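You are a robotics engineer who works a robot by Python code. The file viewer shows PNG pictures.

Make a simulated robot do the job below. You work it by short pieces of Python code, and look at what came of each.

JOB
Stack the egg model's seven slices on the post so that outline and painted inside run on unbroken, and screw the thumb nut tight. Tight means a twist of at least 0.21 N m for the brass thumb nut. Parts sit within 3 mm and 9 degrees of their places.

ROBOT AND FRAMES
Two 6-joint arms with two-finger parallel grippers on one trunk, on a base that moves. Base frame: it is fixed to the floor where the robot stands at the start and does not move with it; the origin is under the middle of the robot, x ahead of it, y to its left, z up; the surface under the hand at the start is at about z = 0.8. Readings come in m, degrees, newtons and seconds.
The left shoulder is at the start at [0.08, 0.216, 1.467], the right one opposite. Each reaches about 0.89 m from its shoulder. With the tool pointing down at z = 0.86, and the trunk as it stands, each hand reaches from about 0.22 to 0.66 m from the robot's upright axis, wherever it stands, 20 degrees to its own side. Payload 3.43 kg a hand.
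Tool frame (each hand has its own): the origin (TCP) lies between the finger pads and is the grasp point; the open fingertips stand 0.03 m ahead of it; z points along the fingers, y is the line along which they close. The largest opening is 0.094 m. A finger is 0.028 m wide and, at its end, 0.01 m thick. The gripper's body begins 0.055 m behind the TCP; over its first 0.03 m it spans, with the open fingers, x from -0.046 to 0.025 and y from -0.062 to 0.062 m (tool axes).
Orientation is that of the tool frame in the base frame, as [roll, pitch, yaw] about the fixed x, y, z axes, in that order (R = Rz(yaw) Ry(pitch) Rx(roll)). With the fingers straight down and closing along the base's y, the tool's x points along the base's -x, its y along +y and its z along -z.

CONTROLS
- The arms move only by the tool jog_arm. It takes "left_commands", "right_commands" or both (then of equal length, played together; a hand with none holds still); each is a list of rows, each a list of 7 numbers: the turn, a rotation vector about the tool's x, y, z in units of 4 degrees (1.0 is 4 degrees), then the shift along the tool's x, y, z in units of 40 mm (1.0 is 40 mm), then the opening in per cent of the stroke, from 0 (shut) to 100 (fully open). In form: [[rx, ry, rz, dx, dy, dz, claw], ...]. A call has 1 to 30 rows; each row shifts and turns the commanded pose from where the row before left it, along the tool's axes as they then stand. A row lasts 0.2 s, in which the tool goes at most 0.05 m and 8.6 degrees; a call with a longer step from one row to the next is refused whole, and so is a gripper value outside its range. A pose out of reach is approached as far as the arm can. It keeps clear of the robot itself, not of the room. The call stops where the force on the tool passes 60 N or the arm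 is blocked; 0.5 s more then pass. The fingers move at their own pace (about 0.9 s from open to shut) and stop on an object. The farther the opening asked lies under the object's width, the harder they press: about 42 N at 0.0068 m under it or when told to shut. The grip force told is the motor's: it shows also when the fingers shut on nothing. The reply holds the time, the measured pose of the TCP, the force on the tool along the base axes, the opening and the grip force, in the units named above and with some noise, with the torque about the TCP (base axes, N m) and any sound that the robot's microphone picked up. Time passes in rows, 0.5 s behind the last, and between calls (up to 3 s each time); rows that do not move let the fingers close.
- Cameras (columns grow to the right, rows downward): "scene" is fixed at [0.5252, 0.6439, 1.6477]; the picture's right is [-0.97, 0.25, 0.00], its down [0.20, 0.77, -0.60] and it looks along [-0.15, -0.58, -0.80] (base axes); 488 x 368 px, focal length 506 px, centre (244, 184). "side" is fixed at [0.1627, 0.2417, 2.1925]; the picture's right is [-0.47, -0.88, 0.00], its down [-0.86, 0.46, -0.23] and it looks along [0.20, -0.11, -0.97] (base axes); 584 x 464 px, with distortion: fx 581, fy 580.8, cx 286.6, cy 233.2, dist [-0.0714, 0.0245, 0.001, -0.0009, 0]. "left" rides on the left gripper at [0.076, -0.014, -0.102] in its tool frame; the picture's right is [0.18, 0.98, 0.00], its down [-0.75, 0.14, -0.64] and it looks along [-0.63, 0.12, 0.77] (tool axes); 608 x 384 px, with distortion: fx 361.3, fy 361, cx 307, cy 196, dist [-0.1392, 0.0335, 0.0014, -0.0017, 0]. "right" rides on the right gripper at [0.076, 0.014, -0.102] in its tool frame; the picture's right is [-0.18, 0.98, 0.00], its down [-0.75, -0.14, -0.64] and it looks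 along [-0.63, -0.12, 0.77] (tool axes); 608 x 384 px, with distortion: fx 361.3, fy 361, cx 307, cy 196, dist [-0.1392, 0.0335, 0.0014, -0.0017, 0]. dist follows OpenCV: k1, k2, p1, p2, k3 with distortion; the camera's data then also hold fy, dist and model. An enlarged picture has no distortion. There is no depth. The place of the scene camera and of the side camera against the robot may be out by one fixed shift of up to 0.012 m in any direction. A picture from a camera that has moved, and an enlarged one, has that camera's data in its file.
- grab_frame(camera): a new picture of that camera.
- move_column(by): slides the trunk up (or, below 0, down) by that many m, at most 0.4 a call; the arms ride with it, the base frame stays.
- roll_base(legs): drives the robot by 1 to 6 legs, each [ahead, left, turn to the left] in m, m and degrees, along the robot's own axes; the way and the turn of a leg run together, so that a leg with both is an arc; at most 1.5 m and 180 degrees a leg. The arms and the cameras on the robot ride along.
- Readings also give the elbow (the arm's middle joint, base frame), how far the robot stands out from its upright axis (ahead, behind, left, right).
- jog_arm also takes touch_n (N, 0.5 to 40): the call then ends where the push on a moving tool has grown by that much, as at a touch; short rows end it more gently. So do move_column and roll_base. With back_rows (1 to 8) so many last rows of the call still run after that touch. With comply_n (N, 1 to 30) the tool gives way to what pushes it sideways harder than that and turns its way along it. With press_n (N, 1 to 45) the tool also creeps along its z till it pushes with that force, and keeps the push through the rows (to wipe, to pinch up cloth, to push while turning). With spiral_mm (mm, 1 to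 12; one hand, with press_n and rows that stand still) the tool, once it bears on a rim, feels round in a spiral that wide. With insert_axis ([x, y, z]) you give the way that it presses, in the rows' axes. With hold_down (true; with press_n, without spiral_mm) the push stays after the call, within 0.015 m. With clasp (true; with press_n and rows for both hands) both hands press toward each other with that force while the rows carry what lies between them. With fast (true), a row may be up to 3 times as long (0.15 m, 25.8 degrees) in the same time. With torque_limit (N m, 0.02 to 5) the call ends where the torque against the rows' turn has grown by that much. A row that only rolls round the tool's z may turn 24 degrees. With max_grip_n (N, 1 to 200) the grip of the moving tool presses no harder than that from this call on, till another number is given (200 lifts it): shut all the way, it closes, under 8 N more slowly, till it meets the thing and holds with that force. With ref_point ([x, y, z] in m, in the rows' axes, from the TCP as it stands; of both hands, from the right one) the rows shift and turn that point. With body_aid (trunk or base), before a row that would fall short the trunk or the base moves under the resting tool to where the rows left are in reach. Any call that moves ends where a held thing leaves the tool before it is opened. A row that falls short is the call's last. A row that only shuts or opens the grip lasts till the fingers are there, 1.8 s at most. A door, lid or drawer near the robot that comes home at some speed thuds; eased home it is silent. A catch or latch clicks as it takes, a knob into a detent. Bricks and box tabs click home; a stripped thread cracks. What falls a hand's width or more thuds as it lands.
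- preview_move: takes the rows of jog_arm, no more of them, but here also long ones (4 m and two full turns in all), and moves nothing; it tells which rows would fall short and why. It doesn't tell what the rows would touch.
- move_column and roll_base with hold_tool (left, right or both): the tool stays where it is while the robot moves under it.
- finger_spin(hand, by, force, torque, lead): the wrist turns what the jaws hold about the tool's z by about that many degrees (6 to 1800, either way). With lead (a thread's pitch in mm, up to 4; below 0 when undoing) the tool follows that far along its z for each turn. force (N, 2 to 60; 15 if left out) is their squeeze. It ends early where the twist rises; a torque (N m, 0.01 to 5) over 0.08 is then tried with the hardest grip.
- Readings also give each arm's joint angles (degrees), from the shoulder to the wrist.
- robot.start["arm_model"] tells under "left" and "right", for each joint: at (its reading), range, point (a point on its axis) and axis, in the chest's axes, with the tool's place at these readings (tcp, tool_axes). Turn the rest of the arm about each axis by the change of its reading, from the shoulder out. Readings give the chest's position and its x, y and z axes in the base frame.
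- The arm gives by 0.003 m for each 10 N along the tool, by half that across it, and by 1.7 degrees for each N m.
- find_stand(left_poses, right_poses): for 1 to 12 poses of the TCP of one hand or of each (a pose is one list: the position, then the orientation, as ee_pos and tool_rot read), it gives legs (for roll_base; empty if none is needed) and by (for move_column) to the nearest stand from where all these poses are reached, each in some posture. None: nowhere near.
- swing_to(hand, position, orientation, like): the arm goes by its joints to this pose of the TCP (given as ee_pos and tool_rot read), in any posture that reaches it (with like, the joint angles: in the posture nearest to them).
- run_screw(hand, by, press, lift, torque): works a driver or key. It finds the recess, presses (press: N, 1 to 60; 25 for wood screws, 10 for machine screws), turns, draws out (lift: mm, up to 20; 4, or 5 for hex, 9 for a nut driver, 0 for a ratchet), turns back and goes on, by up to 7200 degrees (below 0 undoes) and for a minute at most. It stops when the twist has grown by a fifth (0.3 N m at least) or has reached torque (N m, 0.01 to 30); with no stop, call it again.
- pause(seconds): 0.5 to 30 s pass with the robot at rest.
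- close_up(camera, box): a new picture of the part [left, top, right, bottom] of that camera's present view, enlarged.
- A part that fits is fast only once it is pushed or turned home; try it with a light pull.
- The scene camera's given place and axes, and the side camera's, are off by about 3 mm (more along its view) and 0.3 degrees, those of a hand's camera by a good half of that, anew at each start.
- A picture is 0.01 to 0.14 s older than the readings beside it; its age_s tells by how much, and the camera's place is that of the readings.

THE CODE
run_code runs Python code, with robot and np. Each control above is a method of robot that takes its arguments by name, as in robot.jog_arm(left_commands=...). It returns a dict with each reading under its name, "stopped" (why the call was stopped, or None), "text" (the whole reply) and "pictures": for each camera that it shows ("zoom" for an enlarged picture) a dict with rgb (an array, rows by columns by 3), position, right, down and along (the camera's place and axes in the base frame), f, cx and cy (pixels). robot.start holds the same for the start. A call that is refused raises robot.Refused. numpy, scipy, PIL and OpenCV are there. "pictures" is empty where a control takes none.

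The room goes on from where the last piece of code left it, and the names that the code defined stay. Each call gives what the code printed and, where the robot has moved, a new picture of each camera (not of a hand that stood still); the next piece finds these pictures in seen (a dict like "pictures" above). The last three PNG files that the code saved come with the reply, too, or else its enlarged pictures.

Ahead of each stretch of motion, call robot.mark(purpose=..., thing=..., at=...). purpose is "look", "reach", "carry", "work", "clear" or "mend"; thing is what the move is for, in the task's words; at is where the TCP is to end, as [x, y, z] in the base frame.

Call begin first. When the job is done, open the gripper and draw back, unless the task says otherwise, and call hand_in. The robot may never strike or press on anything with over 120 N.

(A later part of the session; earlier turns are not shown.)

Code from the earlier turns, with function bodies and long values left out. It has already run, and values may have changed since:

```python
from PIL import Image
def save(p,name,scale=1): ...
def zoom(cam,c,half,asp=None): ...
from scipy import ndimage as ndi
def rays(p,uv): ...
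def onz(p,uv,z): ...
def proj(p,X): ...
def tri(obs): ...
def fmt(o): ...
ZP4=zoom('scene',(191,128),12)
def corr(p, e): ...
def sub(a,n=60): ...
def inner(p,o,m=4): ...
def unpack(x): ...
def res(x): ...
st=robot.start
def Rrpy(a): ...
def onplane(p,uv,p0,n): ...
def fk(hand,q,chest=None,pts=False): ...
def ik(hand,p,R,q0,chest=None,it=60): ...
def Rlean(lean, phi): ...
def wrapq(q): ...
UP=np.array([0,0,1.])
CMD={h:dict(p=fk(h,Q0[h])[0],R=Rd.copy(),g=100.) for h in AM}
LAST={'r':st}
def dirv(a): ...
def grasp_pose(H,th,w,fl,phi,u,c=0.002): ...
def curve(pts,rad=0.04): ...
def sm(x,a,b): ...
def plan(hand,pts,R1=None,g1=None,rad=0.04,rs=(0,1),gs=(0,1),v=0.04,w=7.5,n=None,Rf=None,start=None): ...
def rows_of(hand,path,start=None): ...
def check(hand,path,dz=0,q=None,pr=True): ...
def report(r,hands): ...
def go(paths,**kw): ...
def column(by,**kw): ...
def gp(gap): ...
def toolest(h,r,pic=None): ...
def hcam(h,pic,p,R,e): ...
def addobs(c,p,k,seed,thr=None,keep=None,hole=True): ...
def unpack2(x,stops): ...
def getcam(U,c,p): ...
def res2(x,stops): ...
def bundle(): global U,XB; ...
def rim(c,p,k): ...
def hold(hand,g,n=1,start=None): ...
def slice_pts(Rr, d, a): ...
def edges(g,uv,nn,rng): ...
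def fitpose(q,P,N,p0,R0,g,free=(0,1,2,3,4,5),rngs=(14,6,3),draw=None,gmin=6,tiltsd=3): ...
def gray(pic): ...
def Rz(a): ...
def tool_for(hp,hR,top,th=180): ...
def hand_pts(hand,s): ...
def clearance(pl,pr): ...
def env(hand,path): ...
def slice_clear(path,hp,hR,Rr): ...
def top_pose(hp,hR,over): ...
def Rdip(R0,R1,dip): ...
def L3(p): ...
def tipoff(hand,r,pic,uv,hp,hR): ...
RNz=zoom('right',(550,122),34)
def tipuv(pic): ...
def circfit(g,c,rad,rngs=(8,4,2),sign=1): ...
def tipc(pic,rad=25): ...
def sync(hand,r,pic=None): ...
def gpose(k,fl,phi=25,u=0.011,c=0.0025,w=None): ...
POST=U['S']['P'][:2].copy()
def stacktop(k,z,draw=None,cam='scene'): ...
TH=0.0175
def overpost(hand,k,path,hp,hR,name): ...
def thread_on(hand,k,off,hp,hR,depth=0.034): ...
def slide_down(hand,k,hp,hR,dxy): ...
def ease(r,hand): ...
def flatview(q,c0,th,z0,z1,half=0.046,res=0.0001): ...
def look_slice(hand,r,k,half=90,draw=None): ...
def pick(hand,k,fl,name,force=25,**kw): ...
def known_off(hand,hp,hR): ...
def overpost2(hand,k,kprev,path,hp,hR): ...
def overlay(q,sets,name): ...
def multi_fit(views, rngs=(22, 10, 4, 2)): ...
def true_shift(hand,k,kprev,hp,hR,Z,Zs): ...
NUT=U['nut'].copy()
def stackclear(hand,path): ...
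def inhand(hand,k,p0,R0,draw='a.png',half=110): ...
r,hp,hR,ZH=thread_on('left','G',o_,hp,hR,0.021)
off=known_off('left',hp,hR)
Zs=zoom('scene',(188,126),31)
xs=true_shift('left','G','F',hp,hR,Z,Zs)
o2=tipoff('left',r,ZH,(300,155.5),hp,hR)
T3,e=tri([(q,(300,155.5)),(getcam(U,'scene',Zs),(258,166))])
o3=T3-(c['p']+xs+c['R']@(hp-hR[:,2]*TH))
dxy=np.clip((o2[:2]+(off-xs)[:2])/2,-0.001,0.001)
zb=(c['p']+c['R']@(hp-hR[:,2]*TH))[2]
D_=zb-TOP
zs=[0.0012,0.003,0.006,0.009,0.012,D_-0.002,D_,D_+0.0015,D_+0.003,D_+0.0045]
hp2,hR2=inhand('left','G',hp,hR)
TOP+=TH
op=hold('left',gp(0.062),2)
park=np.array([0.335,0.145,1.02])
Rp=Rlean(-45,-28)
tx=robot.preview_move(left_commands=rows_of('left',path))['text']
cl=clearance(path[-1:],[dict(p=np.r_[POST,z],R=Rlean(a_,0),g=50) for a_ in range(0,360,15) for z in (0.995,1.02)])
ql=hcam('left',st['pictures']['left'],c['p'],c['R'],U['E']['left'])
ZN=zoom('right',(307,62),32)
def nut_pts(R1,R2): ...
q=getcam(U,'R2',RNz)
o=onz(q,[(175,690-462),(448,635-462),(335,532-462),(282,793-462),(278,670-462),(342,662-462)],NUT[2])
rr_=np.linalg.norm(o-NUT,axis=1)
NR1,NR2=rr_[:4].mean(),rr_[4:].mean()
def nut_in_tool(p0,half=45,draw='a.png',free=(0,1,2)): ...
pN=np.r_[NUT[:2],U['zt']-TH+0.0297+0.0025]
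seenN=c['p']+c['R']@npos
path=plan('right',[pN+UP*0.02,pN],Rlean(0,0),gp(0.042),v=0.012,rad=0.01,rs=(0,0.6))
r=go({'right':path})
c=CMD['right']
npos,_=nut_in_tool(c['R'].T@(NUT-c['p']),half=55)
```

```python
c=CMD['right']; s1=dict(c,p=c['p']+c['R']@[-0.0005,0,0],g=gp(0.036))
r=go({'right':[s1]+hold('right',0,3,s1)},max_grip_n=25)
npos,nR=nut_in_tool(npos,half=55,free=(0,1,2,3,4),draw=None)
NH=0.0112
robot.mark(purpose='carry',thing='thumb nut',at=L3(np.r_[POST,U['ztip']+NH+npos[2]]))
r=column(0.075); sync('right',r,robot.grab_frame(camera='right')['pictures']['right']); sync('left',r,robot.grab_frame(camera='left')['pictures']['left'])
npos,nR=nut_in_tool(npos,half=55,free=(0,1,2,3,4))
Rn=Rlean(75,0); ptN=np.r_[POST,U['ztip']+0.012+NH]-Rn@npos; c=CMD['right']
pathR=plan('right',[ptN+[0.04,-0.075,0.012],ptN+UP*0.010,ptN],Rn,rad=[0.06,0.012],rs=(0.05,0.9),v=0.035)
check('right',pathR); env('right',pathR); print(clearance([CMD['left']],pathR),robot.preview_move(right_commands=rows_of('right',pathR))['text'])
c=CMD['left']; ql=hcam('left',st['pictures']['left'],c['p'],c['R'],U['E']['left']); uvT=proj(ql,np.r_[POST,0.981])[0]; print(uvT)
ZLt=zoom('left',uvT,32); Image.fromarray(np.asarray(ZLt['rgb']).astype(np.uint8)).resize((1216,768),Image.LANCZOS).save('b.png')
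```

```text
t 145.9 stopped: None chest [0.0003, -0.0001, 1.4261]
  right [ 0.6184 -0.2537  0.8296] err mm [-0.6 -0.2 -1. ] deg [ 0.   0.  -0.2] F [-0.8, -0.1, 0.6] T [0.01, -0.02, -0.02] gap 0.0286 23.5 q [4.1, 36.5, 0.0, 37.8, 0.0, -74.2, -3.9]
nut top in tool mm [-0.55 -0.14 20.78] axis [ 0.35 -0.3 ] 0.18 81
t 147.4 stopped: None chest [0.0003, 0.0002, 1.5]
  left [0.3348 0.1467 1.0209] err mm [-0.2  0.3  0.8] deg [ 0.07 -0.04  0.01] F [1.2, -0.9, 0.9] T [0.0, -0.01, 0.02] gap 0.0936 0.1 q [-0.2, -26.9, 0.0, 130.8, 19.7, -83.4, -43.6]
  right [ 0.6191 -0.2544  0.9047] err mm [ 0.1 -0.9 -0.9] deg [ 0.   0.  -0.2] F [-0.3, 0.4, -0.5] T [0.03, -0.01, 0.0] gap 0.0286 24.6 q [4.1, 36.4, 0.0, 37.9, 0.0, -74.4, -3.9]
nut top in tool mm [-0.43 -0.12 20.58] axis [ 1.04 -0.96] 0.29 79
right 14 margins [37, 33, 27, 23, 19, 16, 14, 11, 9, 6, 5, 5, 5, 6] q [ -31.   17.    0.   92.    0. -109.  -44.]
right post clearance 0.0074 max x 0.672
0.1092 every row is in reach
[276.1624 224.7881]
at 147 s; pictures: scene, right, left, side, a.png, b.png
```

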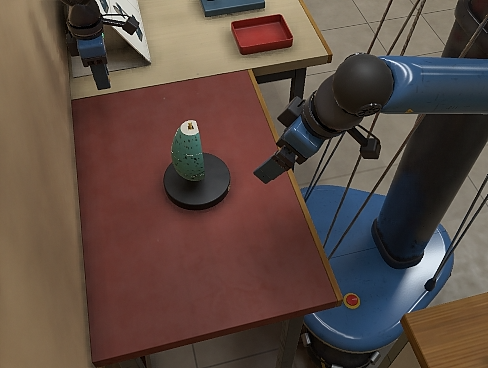

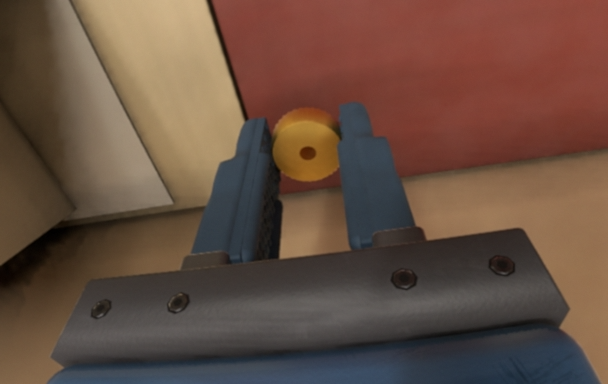

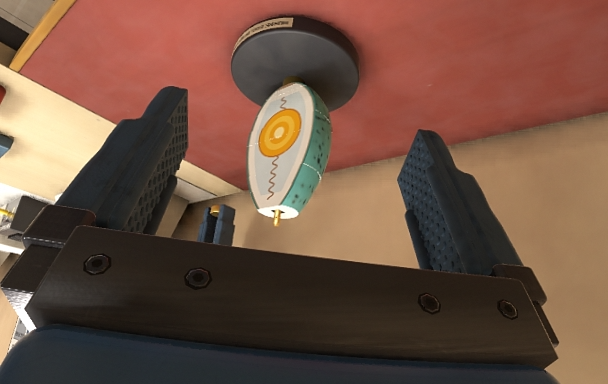

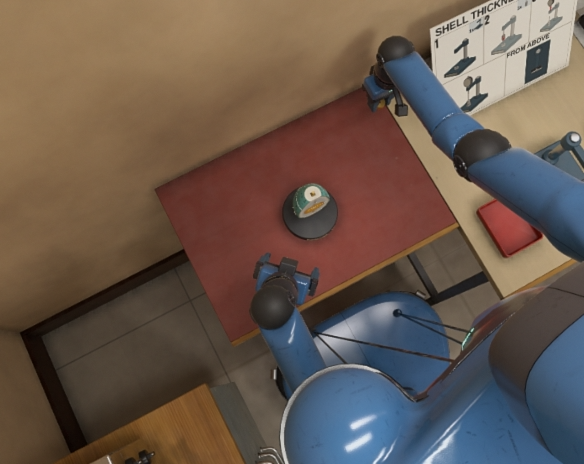

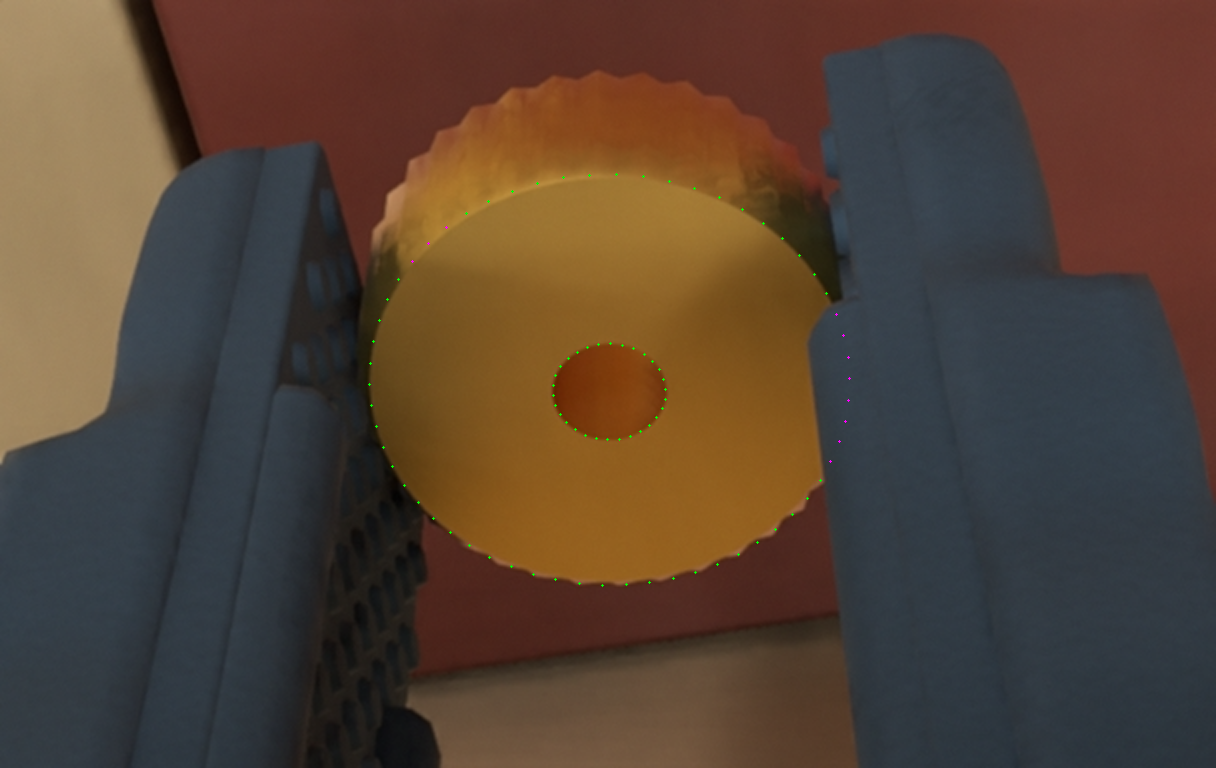

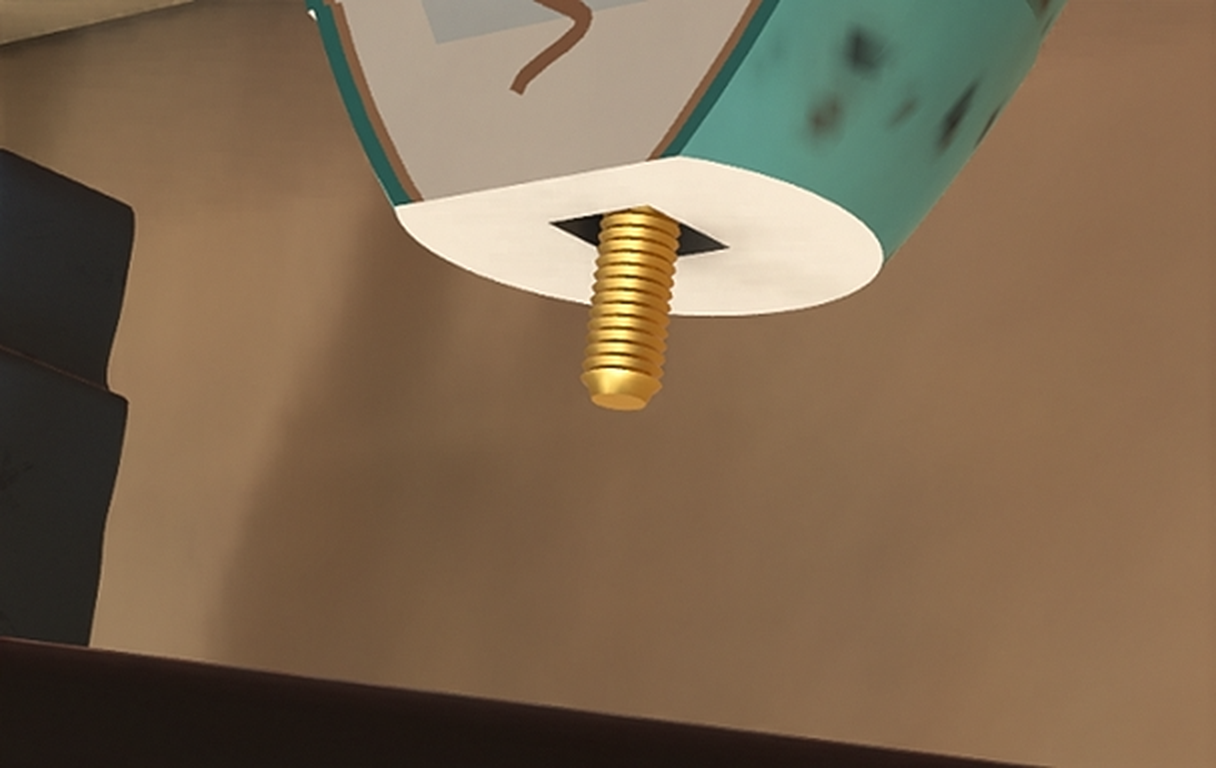

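```python
npos=np.array([-0.0005,-0.0001,0.0207])
Rn=Rlean(110,0); ptN=np.r_[POST,U['ztip']+0.007+NH]-Rn@npos; c=CMD['right']
pathR=plan('right',[ptN+[0.04,-0.075,0.018],ptN+UP*0.016,ptN],Rn,rad=[0.06,0.012],rs=(0.03,0.92),v=0.035)
check('right',pathR); tx=robot.preview_move(right_commands=rows_of('right',pathR))['text']; cl=clearance([CMD['left']],pathR); print(tx,cl); env('right',pathR)
print([(round(np.linalg.norm(s['p'][:2]-POST)*1e3),round((s['p'][2]-0.032-U['ztip'])*1e3)) for s in pathR])
assert tx.startswith('every') and cl>0.04
r=go({'right':pathR}); sync('right',r,robot.grab_frame(camera='right')['pictures']['right'])
def nutviews():
    c=CMD['left']; Zl=zoom('left',uvT,32); Zs=zoom('scene',(190,121),16)
    ql=hcam('left',Zl,c['p'],c['R'],U['E']['left']); qs=getcam(U,'scene',Zs); save(Zl,'a.png',2); save(Zs,'b.png',2); return ql,qs
ql,qs_=nutviews(); save(zoom('right',(305,125),65),'c.png',2)
```

```text
right 18 margins [37, 33, 29, 25, 22, 20, 18, 16, 14, 12, 10, 8, 6, 5, 5, 4, 5, 7] q [ -31.   17.    0.   91.    0. -108.  -79.]
every row is in reach 0.1176
right post clearance 0.0027 max x 0.672
[(300, -102), (282, -92), (260, -78), (241, -67), (224, -57), (207, -47), (192, -38), (176, -29), (161, -20), (146, -11), (130, -2), (114, 7), (95, 14), (75, 20), (52, 24), (23, 23), (2, 18), (1, 7)]
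t 151.5 stopped: None chest [0.0004, -0.0001, 1.5]
  right [0.4668 0.0161 1.0202] err mm [-1.4 -0.4  0.7] deg [ 0.03 -0.09 -0.  ] F [0.0, 0.4, -0.6] T [0.02, 0.0, -0.02] gap 0.0286 24.0 q [-30.8, 16.2, 0.0, 91.6, 0.0, -107.8, -79.2]
at 151 s; pictures: scene, right, side, a.png, b.png, c.png
```

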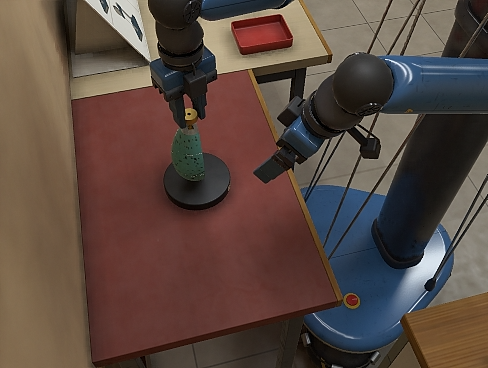

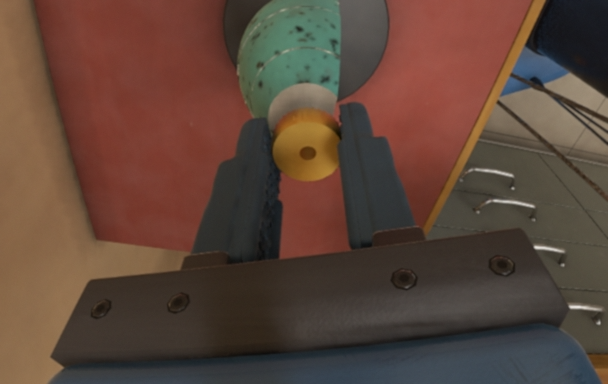

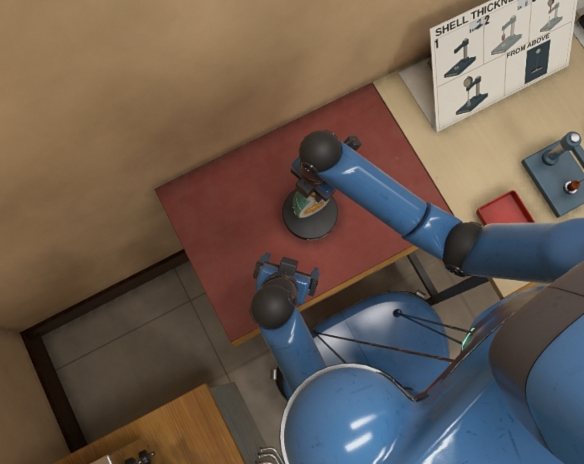

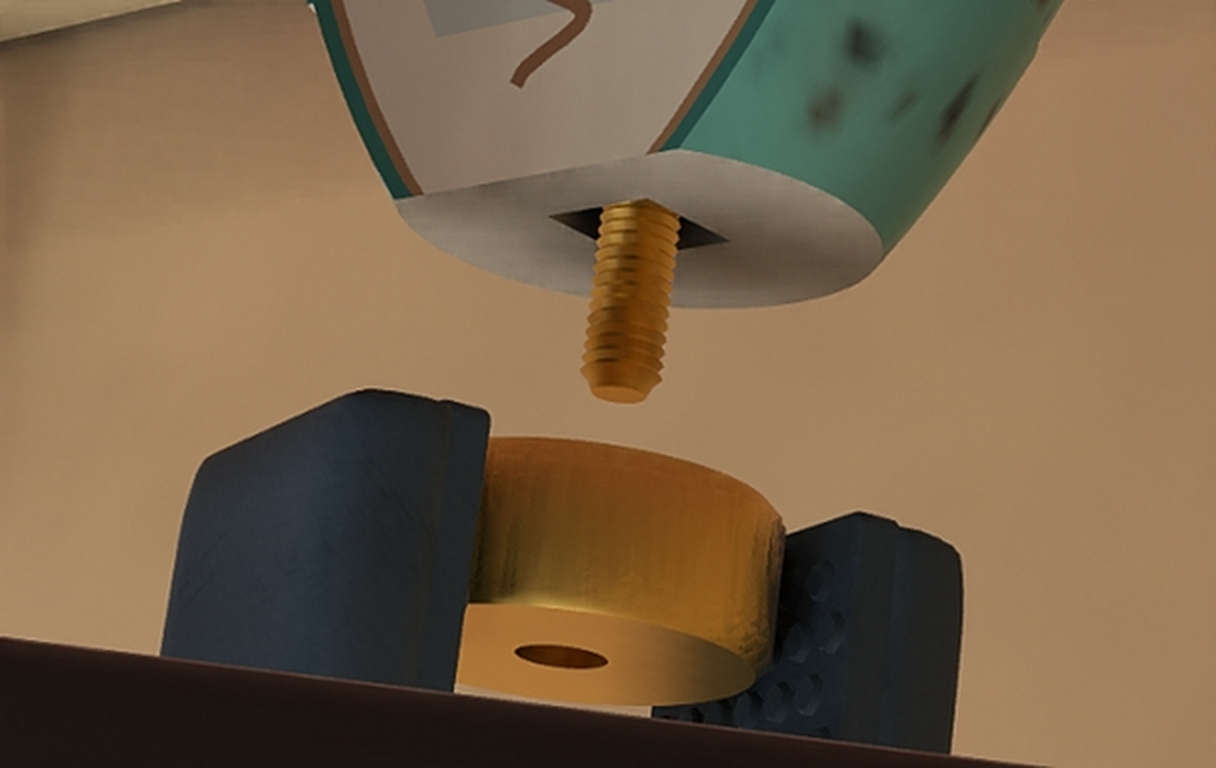

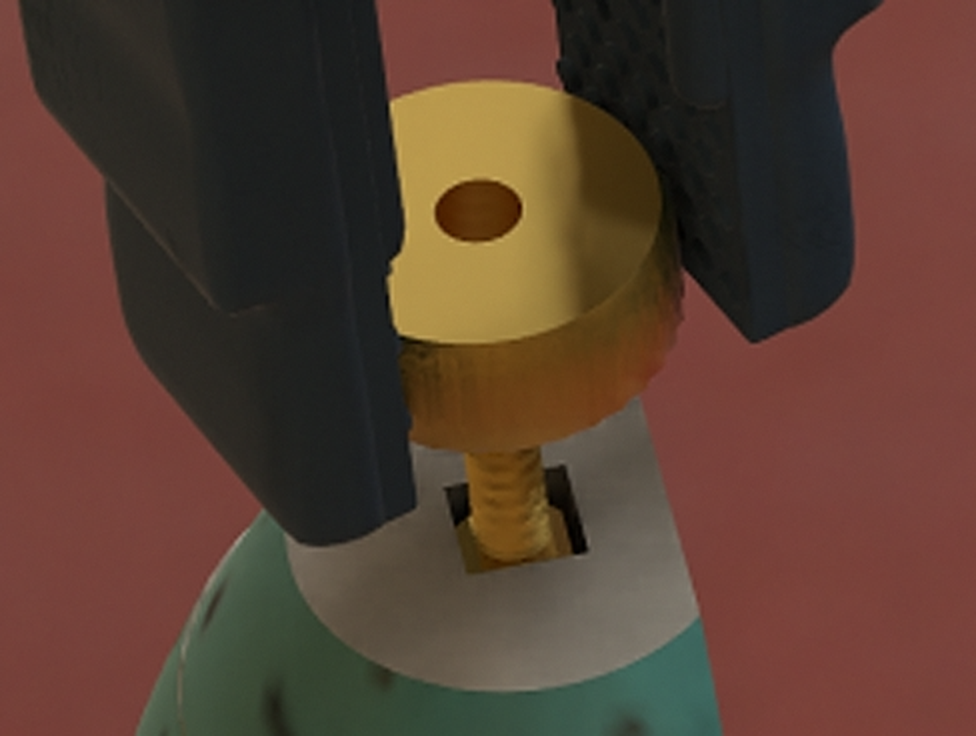

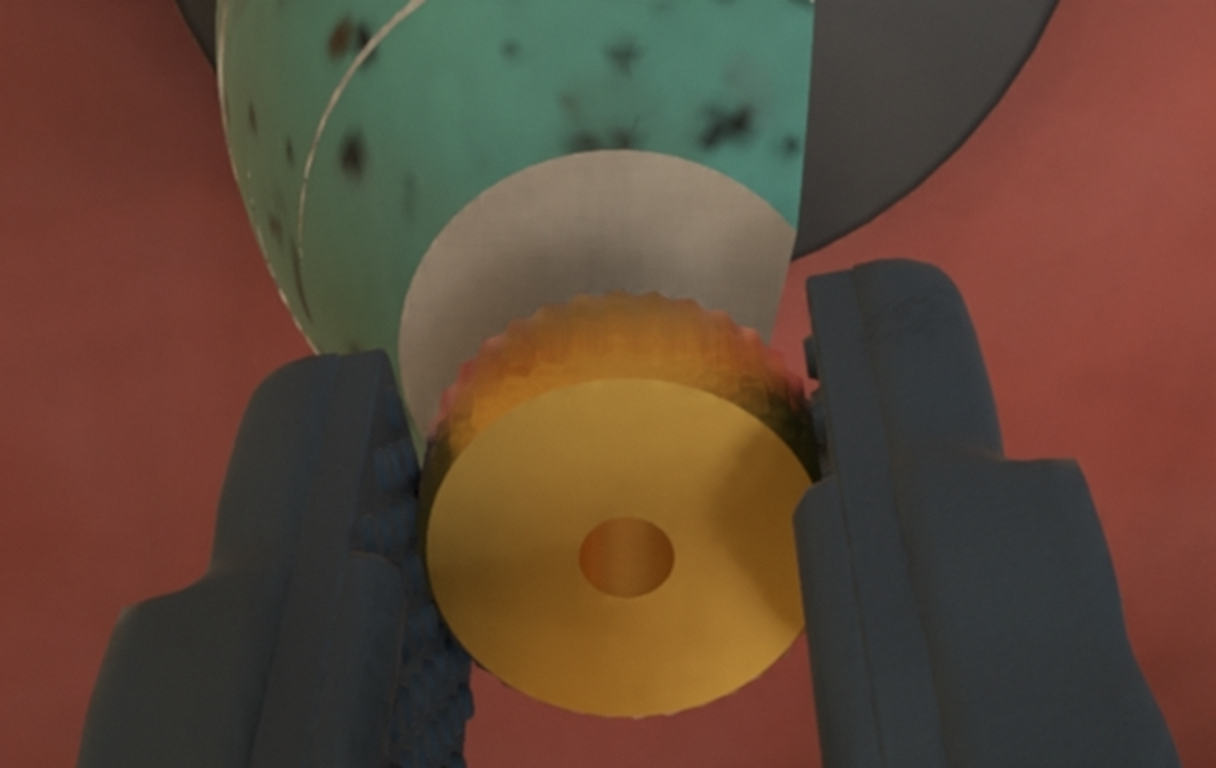

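```python
q4=getcam(U,'scene',ZP4)
TIP,e=tri([(ql,(619/2,395/2)),(q4,(819.5-584,564.5-462))]); print('tip',TIP,e)
NT,e=tri([(ql,(561/2,656.5/2)),(qs_,(478.5/2,210.5/2))]); print('nut top',NT,e)
print('off mm',(TIP-NT)*1e3, 'readings',(np.r_[POST,U['ztip']]-(CMD['right']['p']+CMD['right']['R']@npos))*1e3)
print('post in scene',proj(qs_,[TIP-UP*0.008,TIP-UP*0.0134])*2)
# nut height from its near side
v=ql['position']-NT; v[2]=0; v/=np.linalg.norm(v)
print(onplane(ql,[(590/2,443/2)],NT+v*0.0148,v)-NT, onplane(ql,[(567/2,611/2)],NT+v*0.014,v)-NT)
```

```text
tip [0.468  0.0174 0.9813] [0.00025641263020910715, 0.00025641263020885794]
nut top [0.4674 0.0155 1.0008] [0.0002330176265043911, 0.00023301762650451214]
off mm [  0.5958   1.9088 -19.562 ] readings [  1.0375   0.8591 -18.7699]
post in scene [[507.5792 473.3768]
 [513.5587 520.34  ]]
[[-0.0109  0.01   -0.0115]] [[-0.0104  0.0094  0.0003]]
at 151 s; pictures: none, as the robot has not moved
```

```python
NH=0.012
c=CMD['right']; d_=np.array([0.0006,0.0018,0])
path=[dict(c,p=c['p']+d_*f_-UP*z) for f_,z in ((.6,.0015),(1,.004),(1,.006))]
r=go({'right':path}); sync('right',r,robot.grab_frame(camera='right')['pictures']['right'])
ql,qs_=nutviews()
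def holec(q,X):
    P,N=nut_pts(NR1,NR2); g=np.asarray(q['rgb']).astype(float)[...,1]; uv=proj(q,X)[0]
    ring=proj(q,X+P[60:])-uv; best=None
    for du in np.arange(-14,14.1,1):
        for dv in np.arange(-14,14.1,1):
            c_=uv+[du,dv]; f=lambda s:ndi.map_coordinates(g,[c_[1]+ring[:,1]*s-.5,c_[0]+ring[:,0]*s-.5],order=1)
            sc=np.mean(f(1.15)-f(0.85))
            if best is None or sc>best[0]: best=(sc,c_)
    c_=best[1]; tt=np.roll(ring,-1,0)-np.roll(ring,1,0); nn=np.c_[tt[:,1],-tt[:,0]]; nn/=np.linalg.norm(nn,axis=1)[:,None]; nn*=-np.sign((nn*ring).sum(1))[:,None]
    t,s_=edges(g,c_+ring,nn,3); return c_+np.linalg.lstsq(np.c_[nn,np.ones(len(nn))],t,rcond=None)[0][:2]
def nutoff(X):
    a_,b_=holec(ql,X),holec(qs_,X); NT,e=tri([(ql,a_),(qs_,b_)]); print(a_*2,b_*2,'off mm',np.round((TIP-NT)*1e3,2),round(e[0]*1e3,2)); return NT
NT=nutoff(NT+d_-UP*0.006)
```

```text
t 152.4 stopped: None chest [0.0002, 0.0003, 1.5]
  right [0.4676 0.0171 1.0133] err mm [-0.2 -0.3 -0.7] deg [-0.03  0.04 -0.02] F [0.8, -0.8, -0.4] T [-0.02, -0.01, -0.01] gap 0.0286 24.3 q [-31.0, 16.4, 0.0, 90.3, 0.0, -106.6, -79.0]
[599.1245 577.6019] [478.636  286.6139] off mm [ -0.3   -0.08 -13.61] 0.34
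at 152 s; pictures: scene, right, side, a.png, b.png
```

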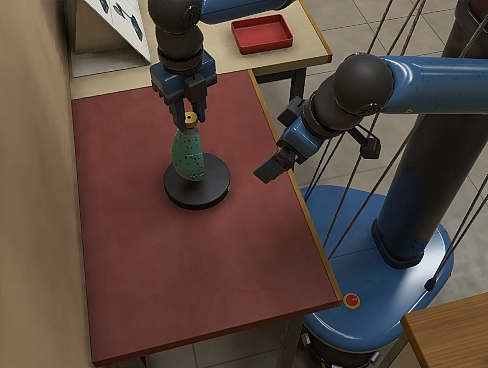

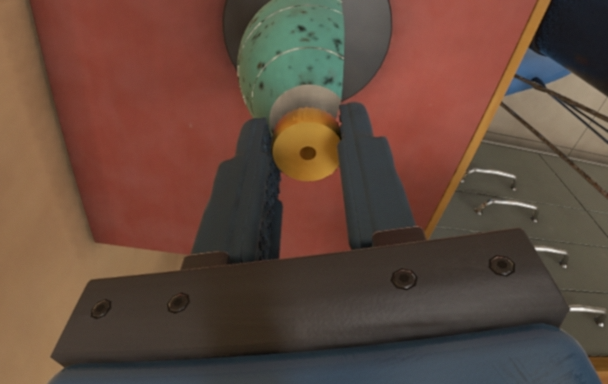

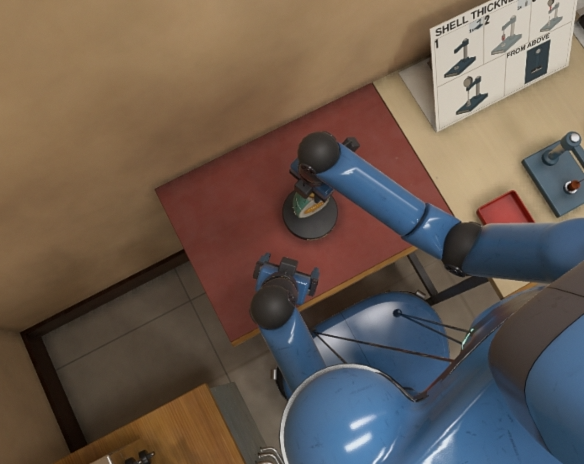

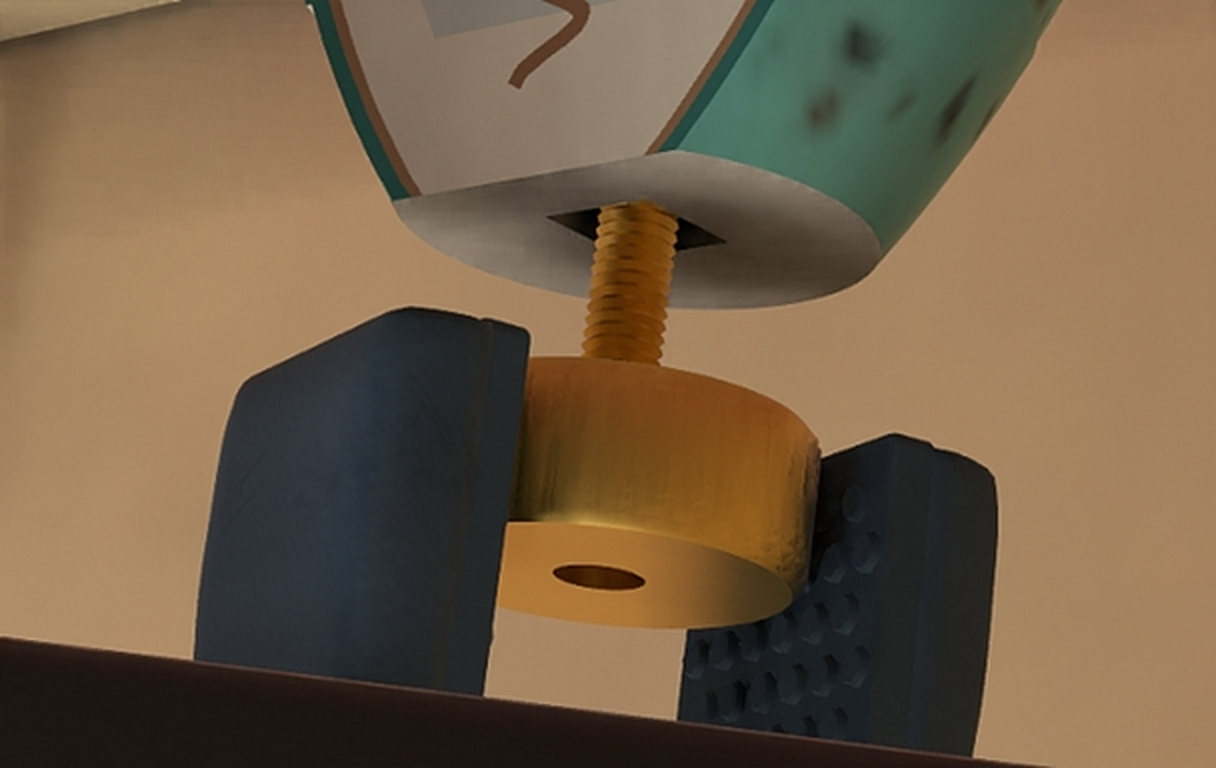

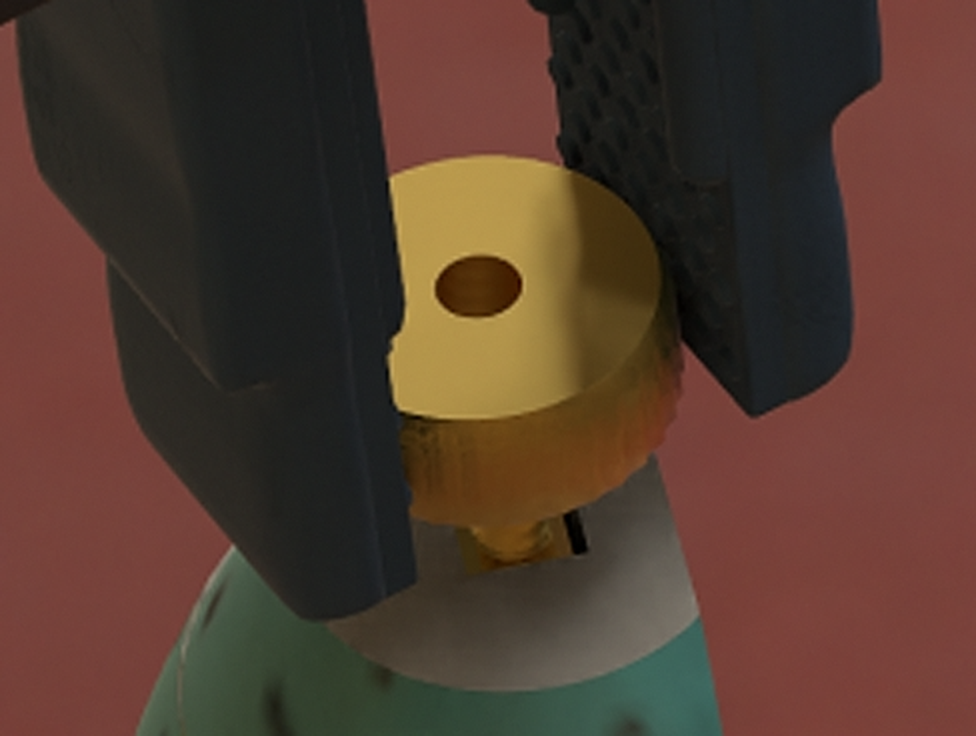

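```python
c=CMD['right']; d_=np.array([-0.0003,-0.0001,0])
path=[dict(c,p=c['p']+d_-UP*z) for z in np.arange(0.001,0.0141,0.001)]
r=go({'right':path},touch_n=3); print(r['text']); z0=c['p'][2]; sync('right',r,robot.grab_frame(camera='right')['pictures']['right'])
ql,qs_=nutviews(); NT=nutoff(NT+d_-UP*(z0-CMD['right']['p'][2])); nut_in_tool(npos,half=55,draw=None)
```

```text
t 155.1 stopped: stopped in row 11 (right hand): the force on the tool changed by as much as was asked; the commanded pose now lies on the row's line, as far along as the tool got chest [0.0002, 0.0001, 1.5]
  right [0.4676 0.017  1.0034] err mm [-0.2 -0.4  3.4] deg [-0.02  0.01 -0.03] F [-0.4, -0.2, -1.8] T [-0.02, 0.01, 0.0] gap 0.0286 23.8 q [-31.0, 16.1, 0.0, 88.8, 0.0, -104.9, -79.0]
time_s: 155.1
left_ee_pos: [0.3347, 0.1466, 1.0212]
left_tool_rot: [180.0, 28.2, 134.9]
left_contact_force: [0.4, 0.1, 0.6]
left_wrist_torque: [-0.01, 0.0, 0.01]
left_finger_gap: 0.0936
left_grasp_force: 0.1
left_joint angles: [-0.2, -26.9, 0.0, 130.8, 19.7, -83.4, -43.6]
left_elbow: [-0.053, 0.2165, 1.1605]
right_ee_pos: [0.4676, 0.017, 1.0034]
right_tool_rot: [-180.0, 0.0, -70.0]
right_contact_force: [-0.4, -0.2, -1.8]
right_wrist_torque: [-0.02, 0.01, 0.0]
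right_finger_gap: 0.0286
right_grasp_force: 23.8
right_joint angles: [-31.0, 16.1, 0.0, 88.8, 0.0, -104.9, -79.0]
right_elbow: [0.1935, -0.1416, 1.1622]
right joints allow a turn about the tool's z of: [250.0, -90.0]
trunk travel left (down, up): [-0.832, 0.008]
robot x, y, heading: [0.004, 0.0027, -0.1]
stands out: [0.522, 0.332, 0.305, 0.312]
chest position: [0.0002, 0.0001, 1.5]
chest axes: [[1.0, 0.0, -0.0001], [0.0, 1.0, 0.0001], [0.0001, -0.0001, 1.0]]
stopped in row 11 (right hand): the force on the tool changed by as much as was asked; the commanded pose now lies on the row's line, as far along as the tool got
[613.7994 431.4318] [493.4646 381.206 ] off mm [-0.1   0.14 -2.73] 0.27
nut top in tool mm [-0.6  -0.15 21.08] axis [0.01 0.02] 0.22 77
at 155 s; pictures: scene, right, side, a.png, b.png
```

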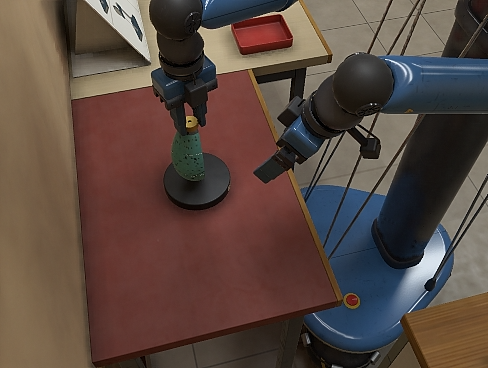

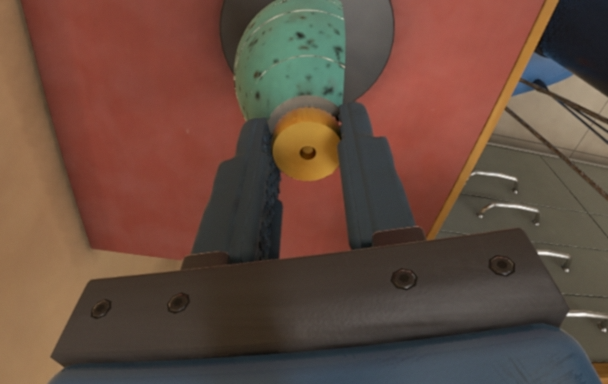

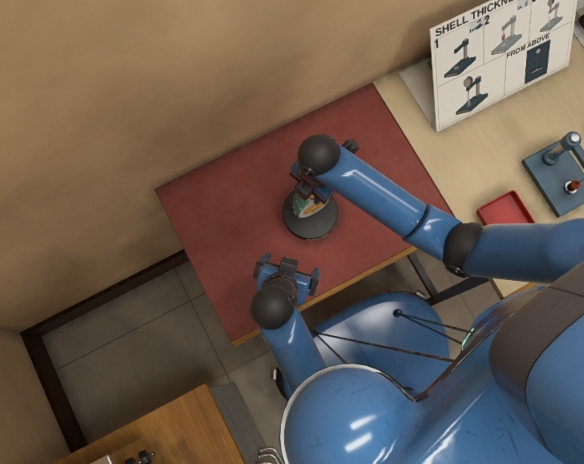

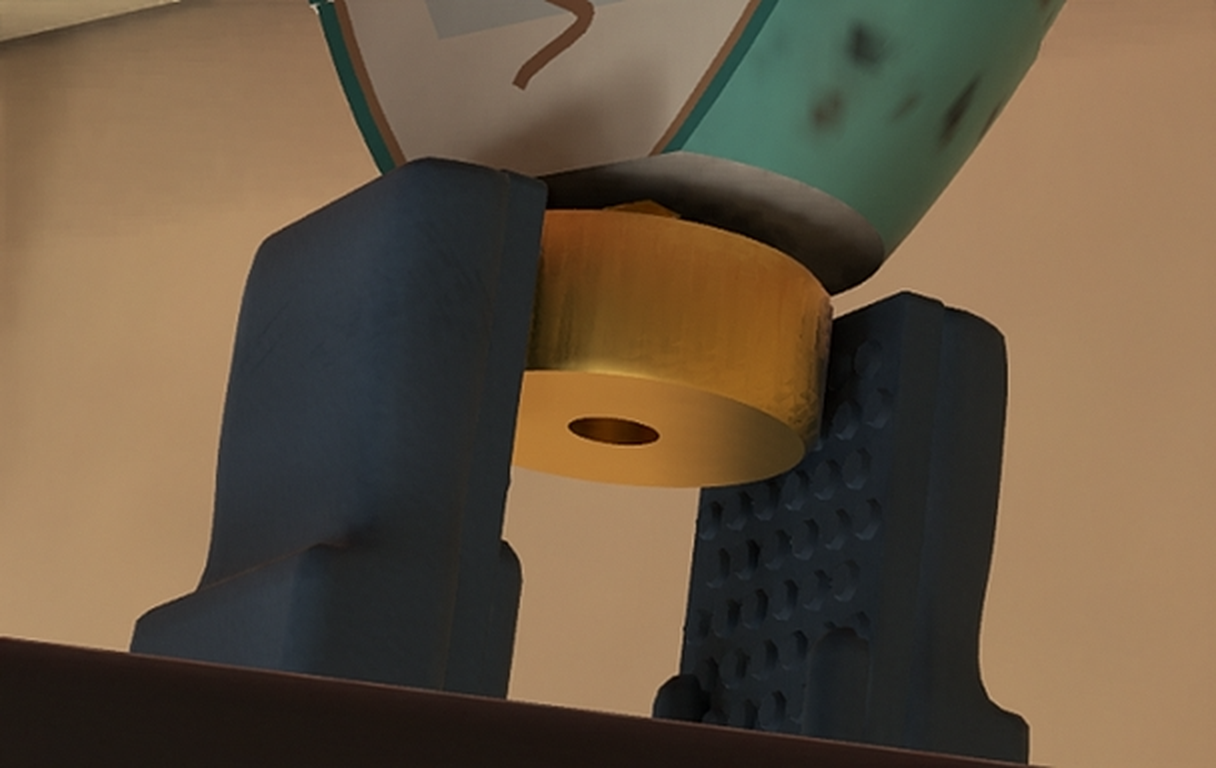

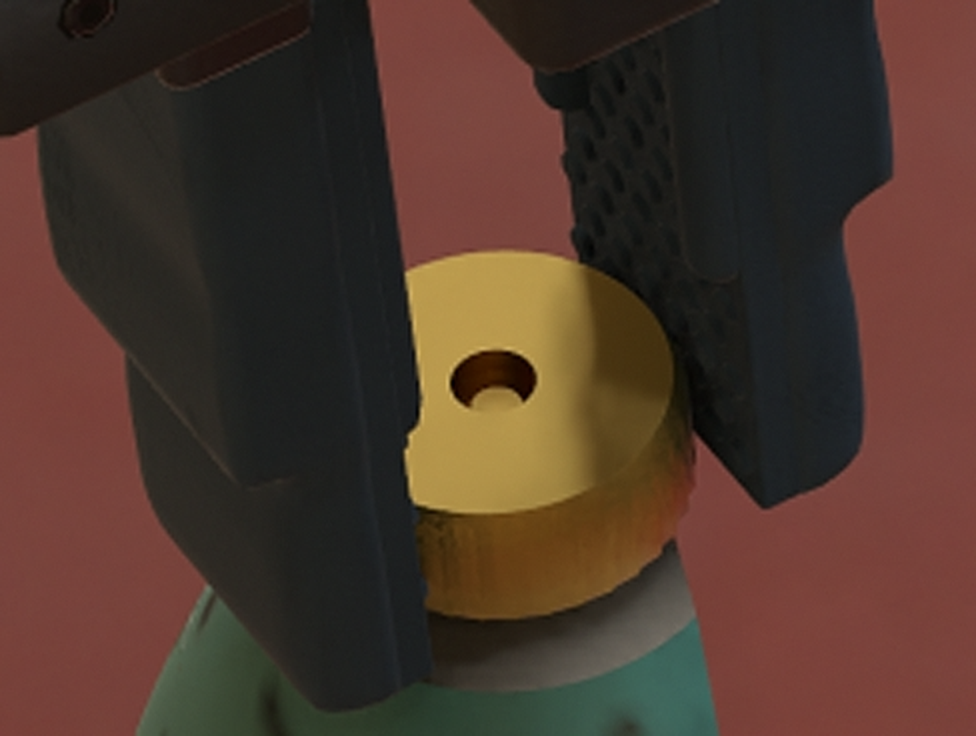

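```python
robot.mark(purpose='work',thing='thumb nut',at=L3(np.r_[POST,CMD['right']['p'][2]-0.004]))
ang=[7,14]+[19]*10+[13,6]
r=robot.jog_arm(right_commands=[[0,0,a_/4,0,0,0,0] for a_ in ang],press_n=4,torque_limit=0.15,ref_point=[-0.0004,-0.0001,0.0])
print(r['text']); LAST['r']=r; sync('right',r,robot.grab_frame(camera='right')['pictures']['right'])
ql,qs_=nutviews(); NT0=NT.copy(); NT=nutoff(NT-UP*0.0007); nut_in_tool(npos,half=55,draw='c.png')
```

```text
time_s: 158.4
left_ee_pos: [0.335, 0.1448, 1.022]
left_tool_rot: [179.9, 28.3, 134.8]
left_contact_force: [0.0, 0.0, -0.5]
left_wrist_torque: [0.0, 0.04, -0.04]
left_finger_gap: 0.0936
left_grasp_force: 0.1
left_joint angles: [-0.2, -26.9, 0.0, 130.8, 19.7, -83.4, -43.6]
left_elbow: [-0.053, 0.2165, 1.1605]
right_ee_pos: [0.468, 0.0165, 1.0025]
right_tool_rot: [-180.0, 0.1, 60.1]
right_contact_force: [-1.8, -4.6, 4.3]
right_wrist_torque: [-0.15, 0.03, 0.04]
right_finger_gap: 0.0286
right_grasp_force: 23.9
right_joint angles: [-31.0, 16.1, 0.0, 88.5, -0.1, -104.8, 150.9]
right_elbow: [0.1961, -0.145, 1.1652]
right joints allow a turn about the tool's z of: [20.0, -320.0]
trunk travel left (down, up): [-0.832, 0.008]
robot x, y, heading: [0.004, 0.0027, -0.1]
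stands out: [0.544, 0.332, 0.305, 0.313]
chest position: [-0.0004, -0.0009, 1.5014]
chest axes: [[1.0, 0.0001, 0.0003], [-0.0001, 1.0, 0.0007], [-0.0003, -0.0007, 1.0]]
[591.2194 439.9001] [494.0472 385.5548] off mm [ 0.27  0.92 -2.76] 1.27
nut top in tool mm [-0.63 -0.16 21.09] axis [-0.14  0.04] 0.04 73
at 158 s; pictures: scene, right, side, a.png, b.png, c.png
```

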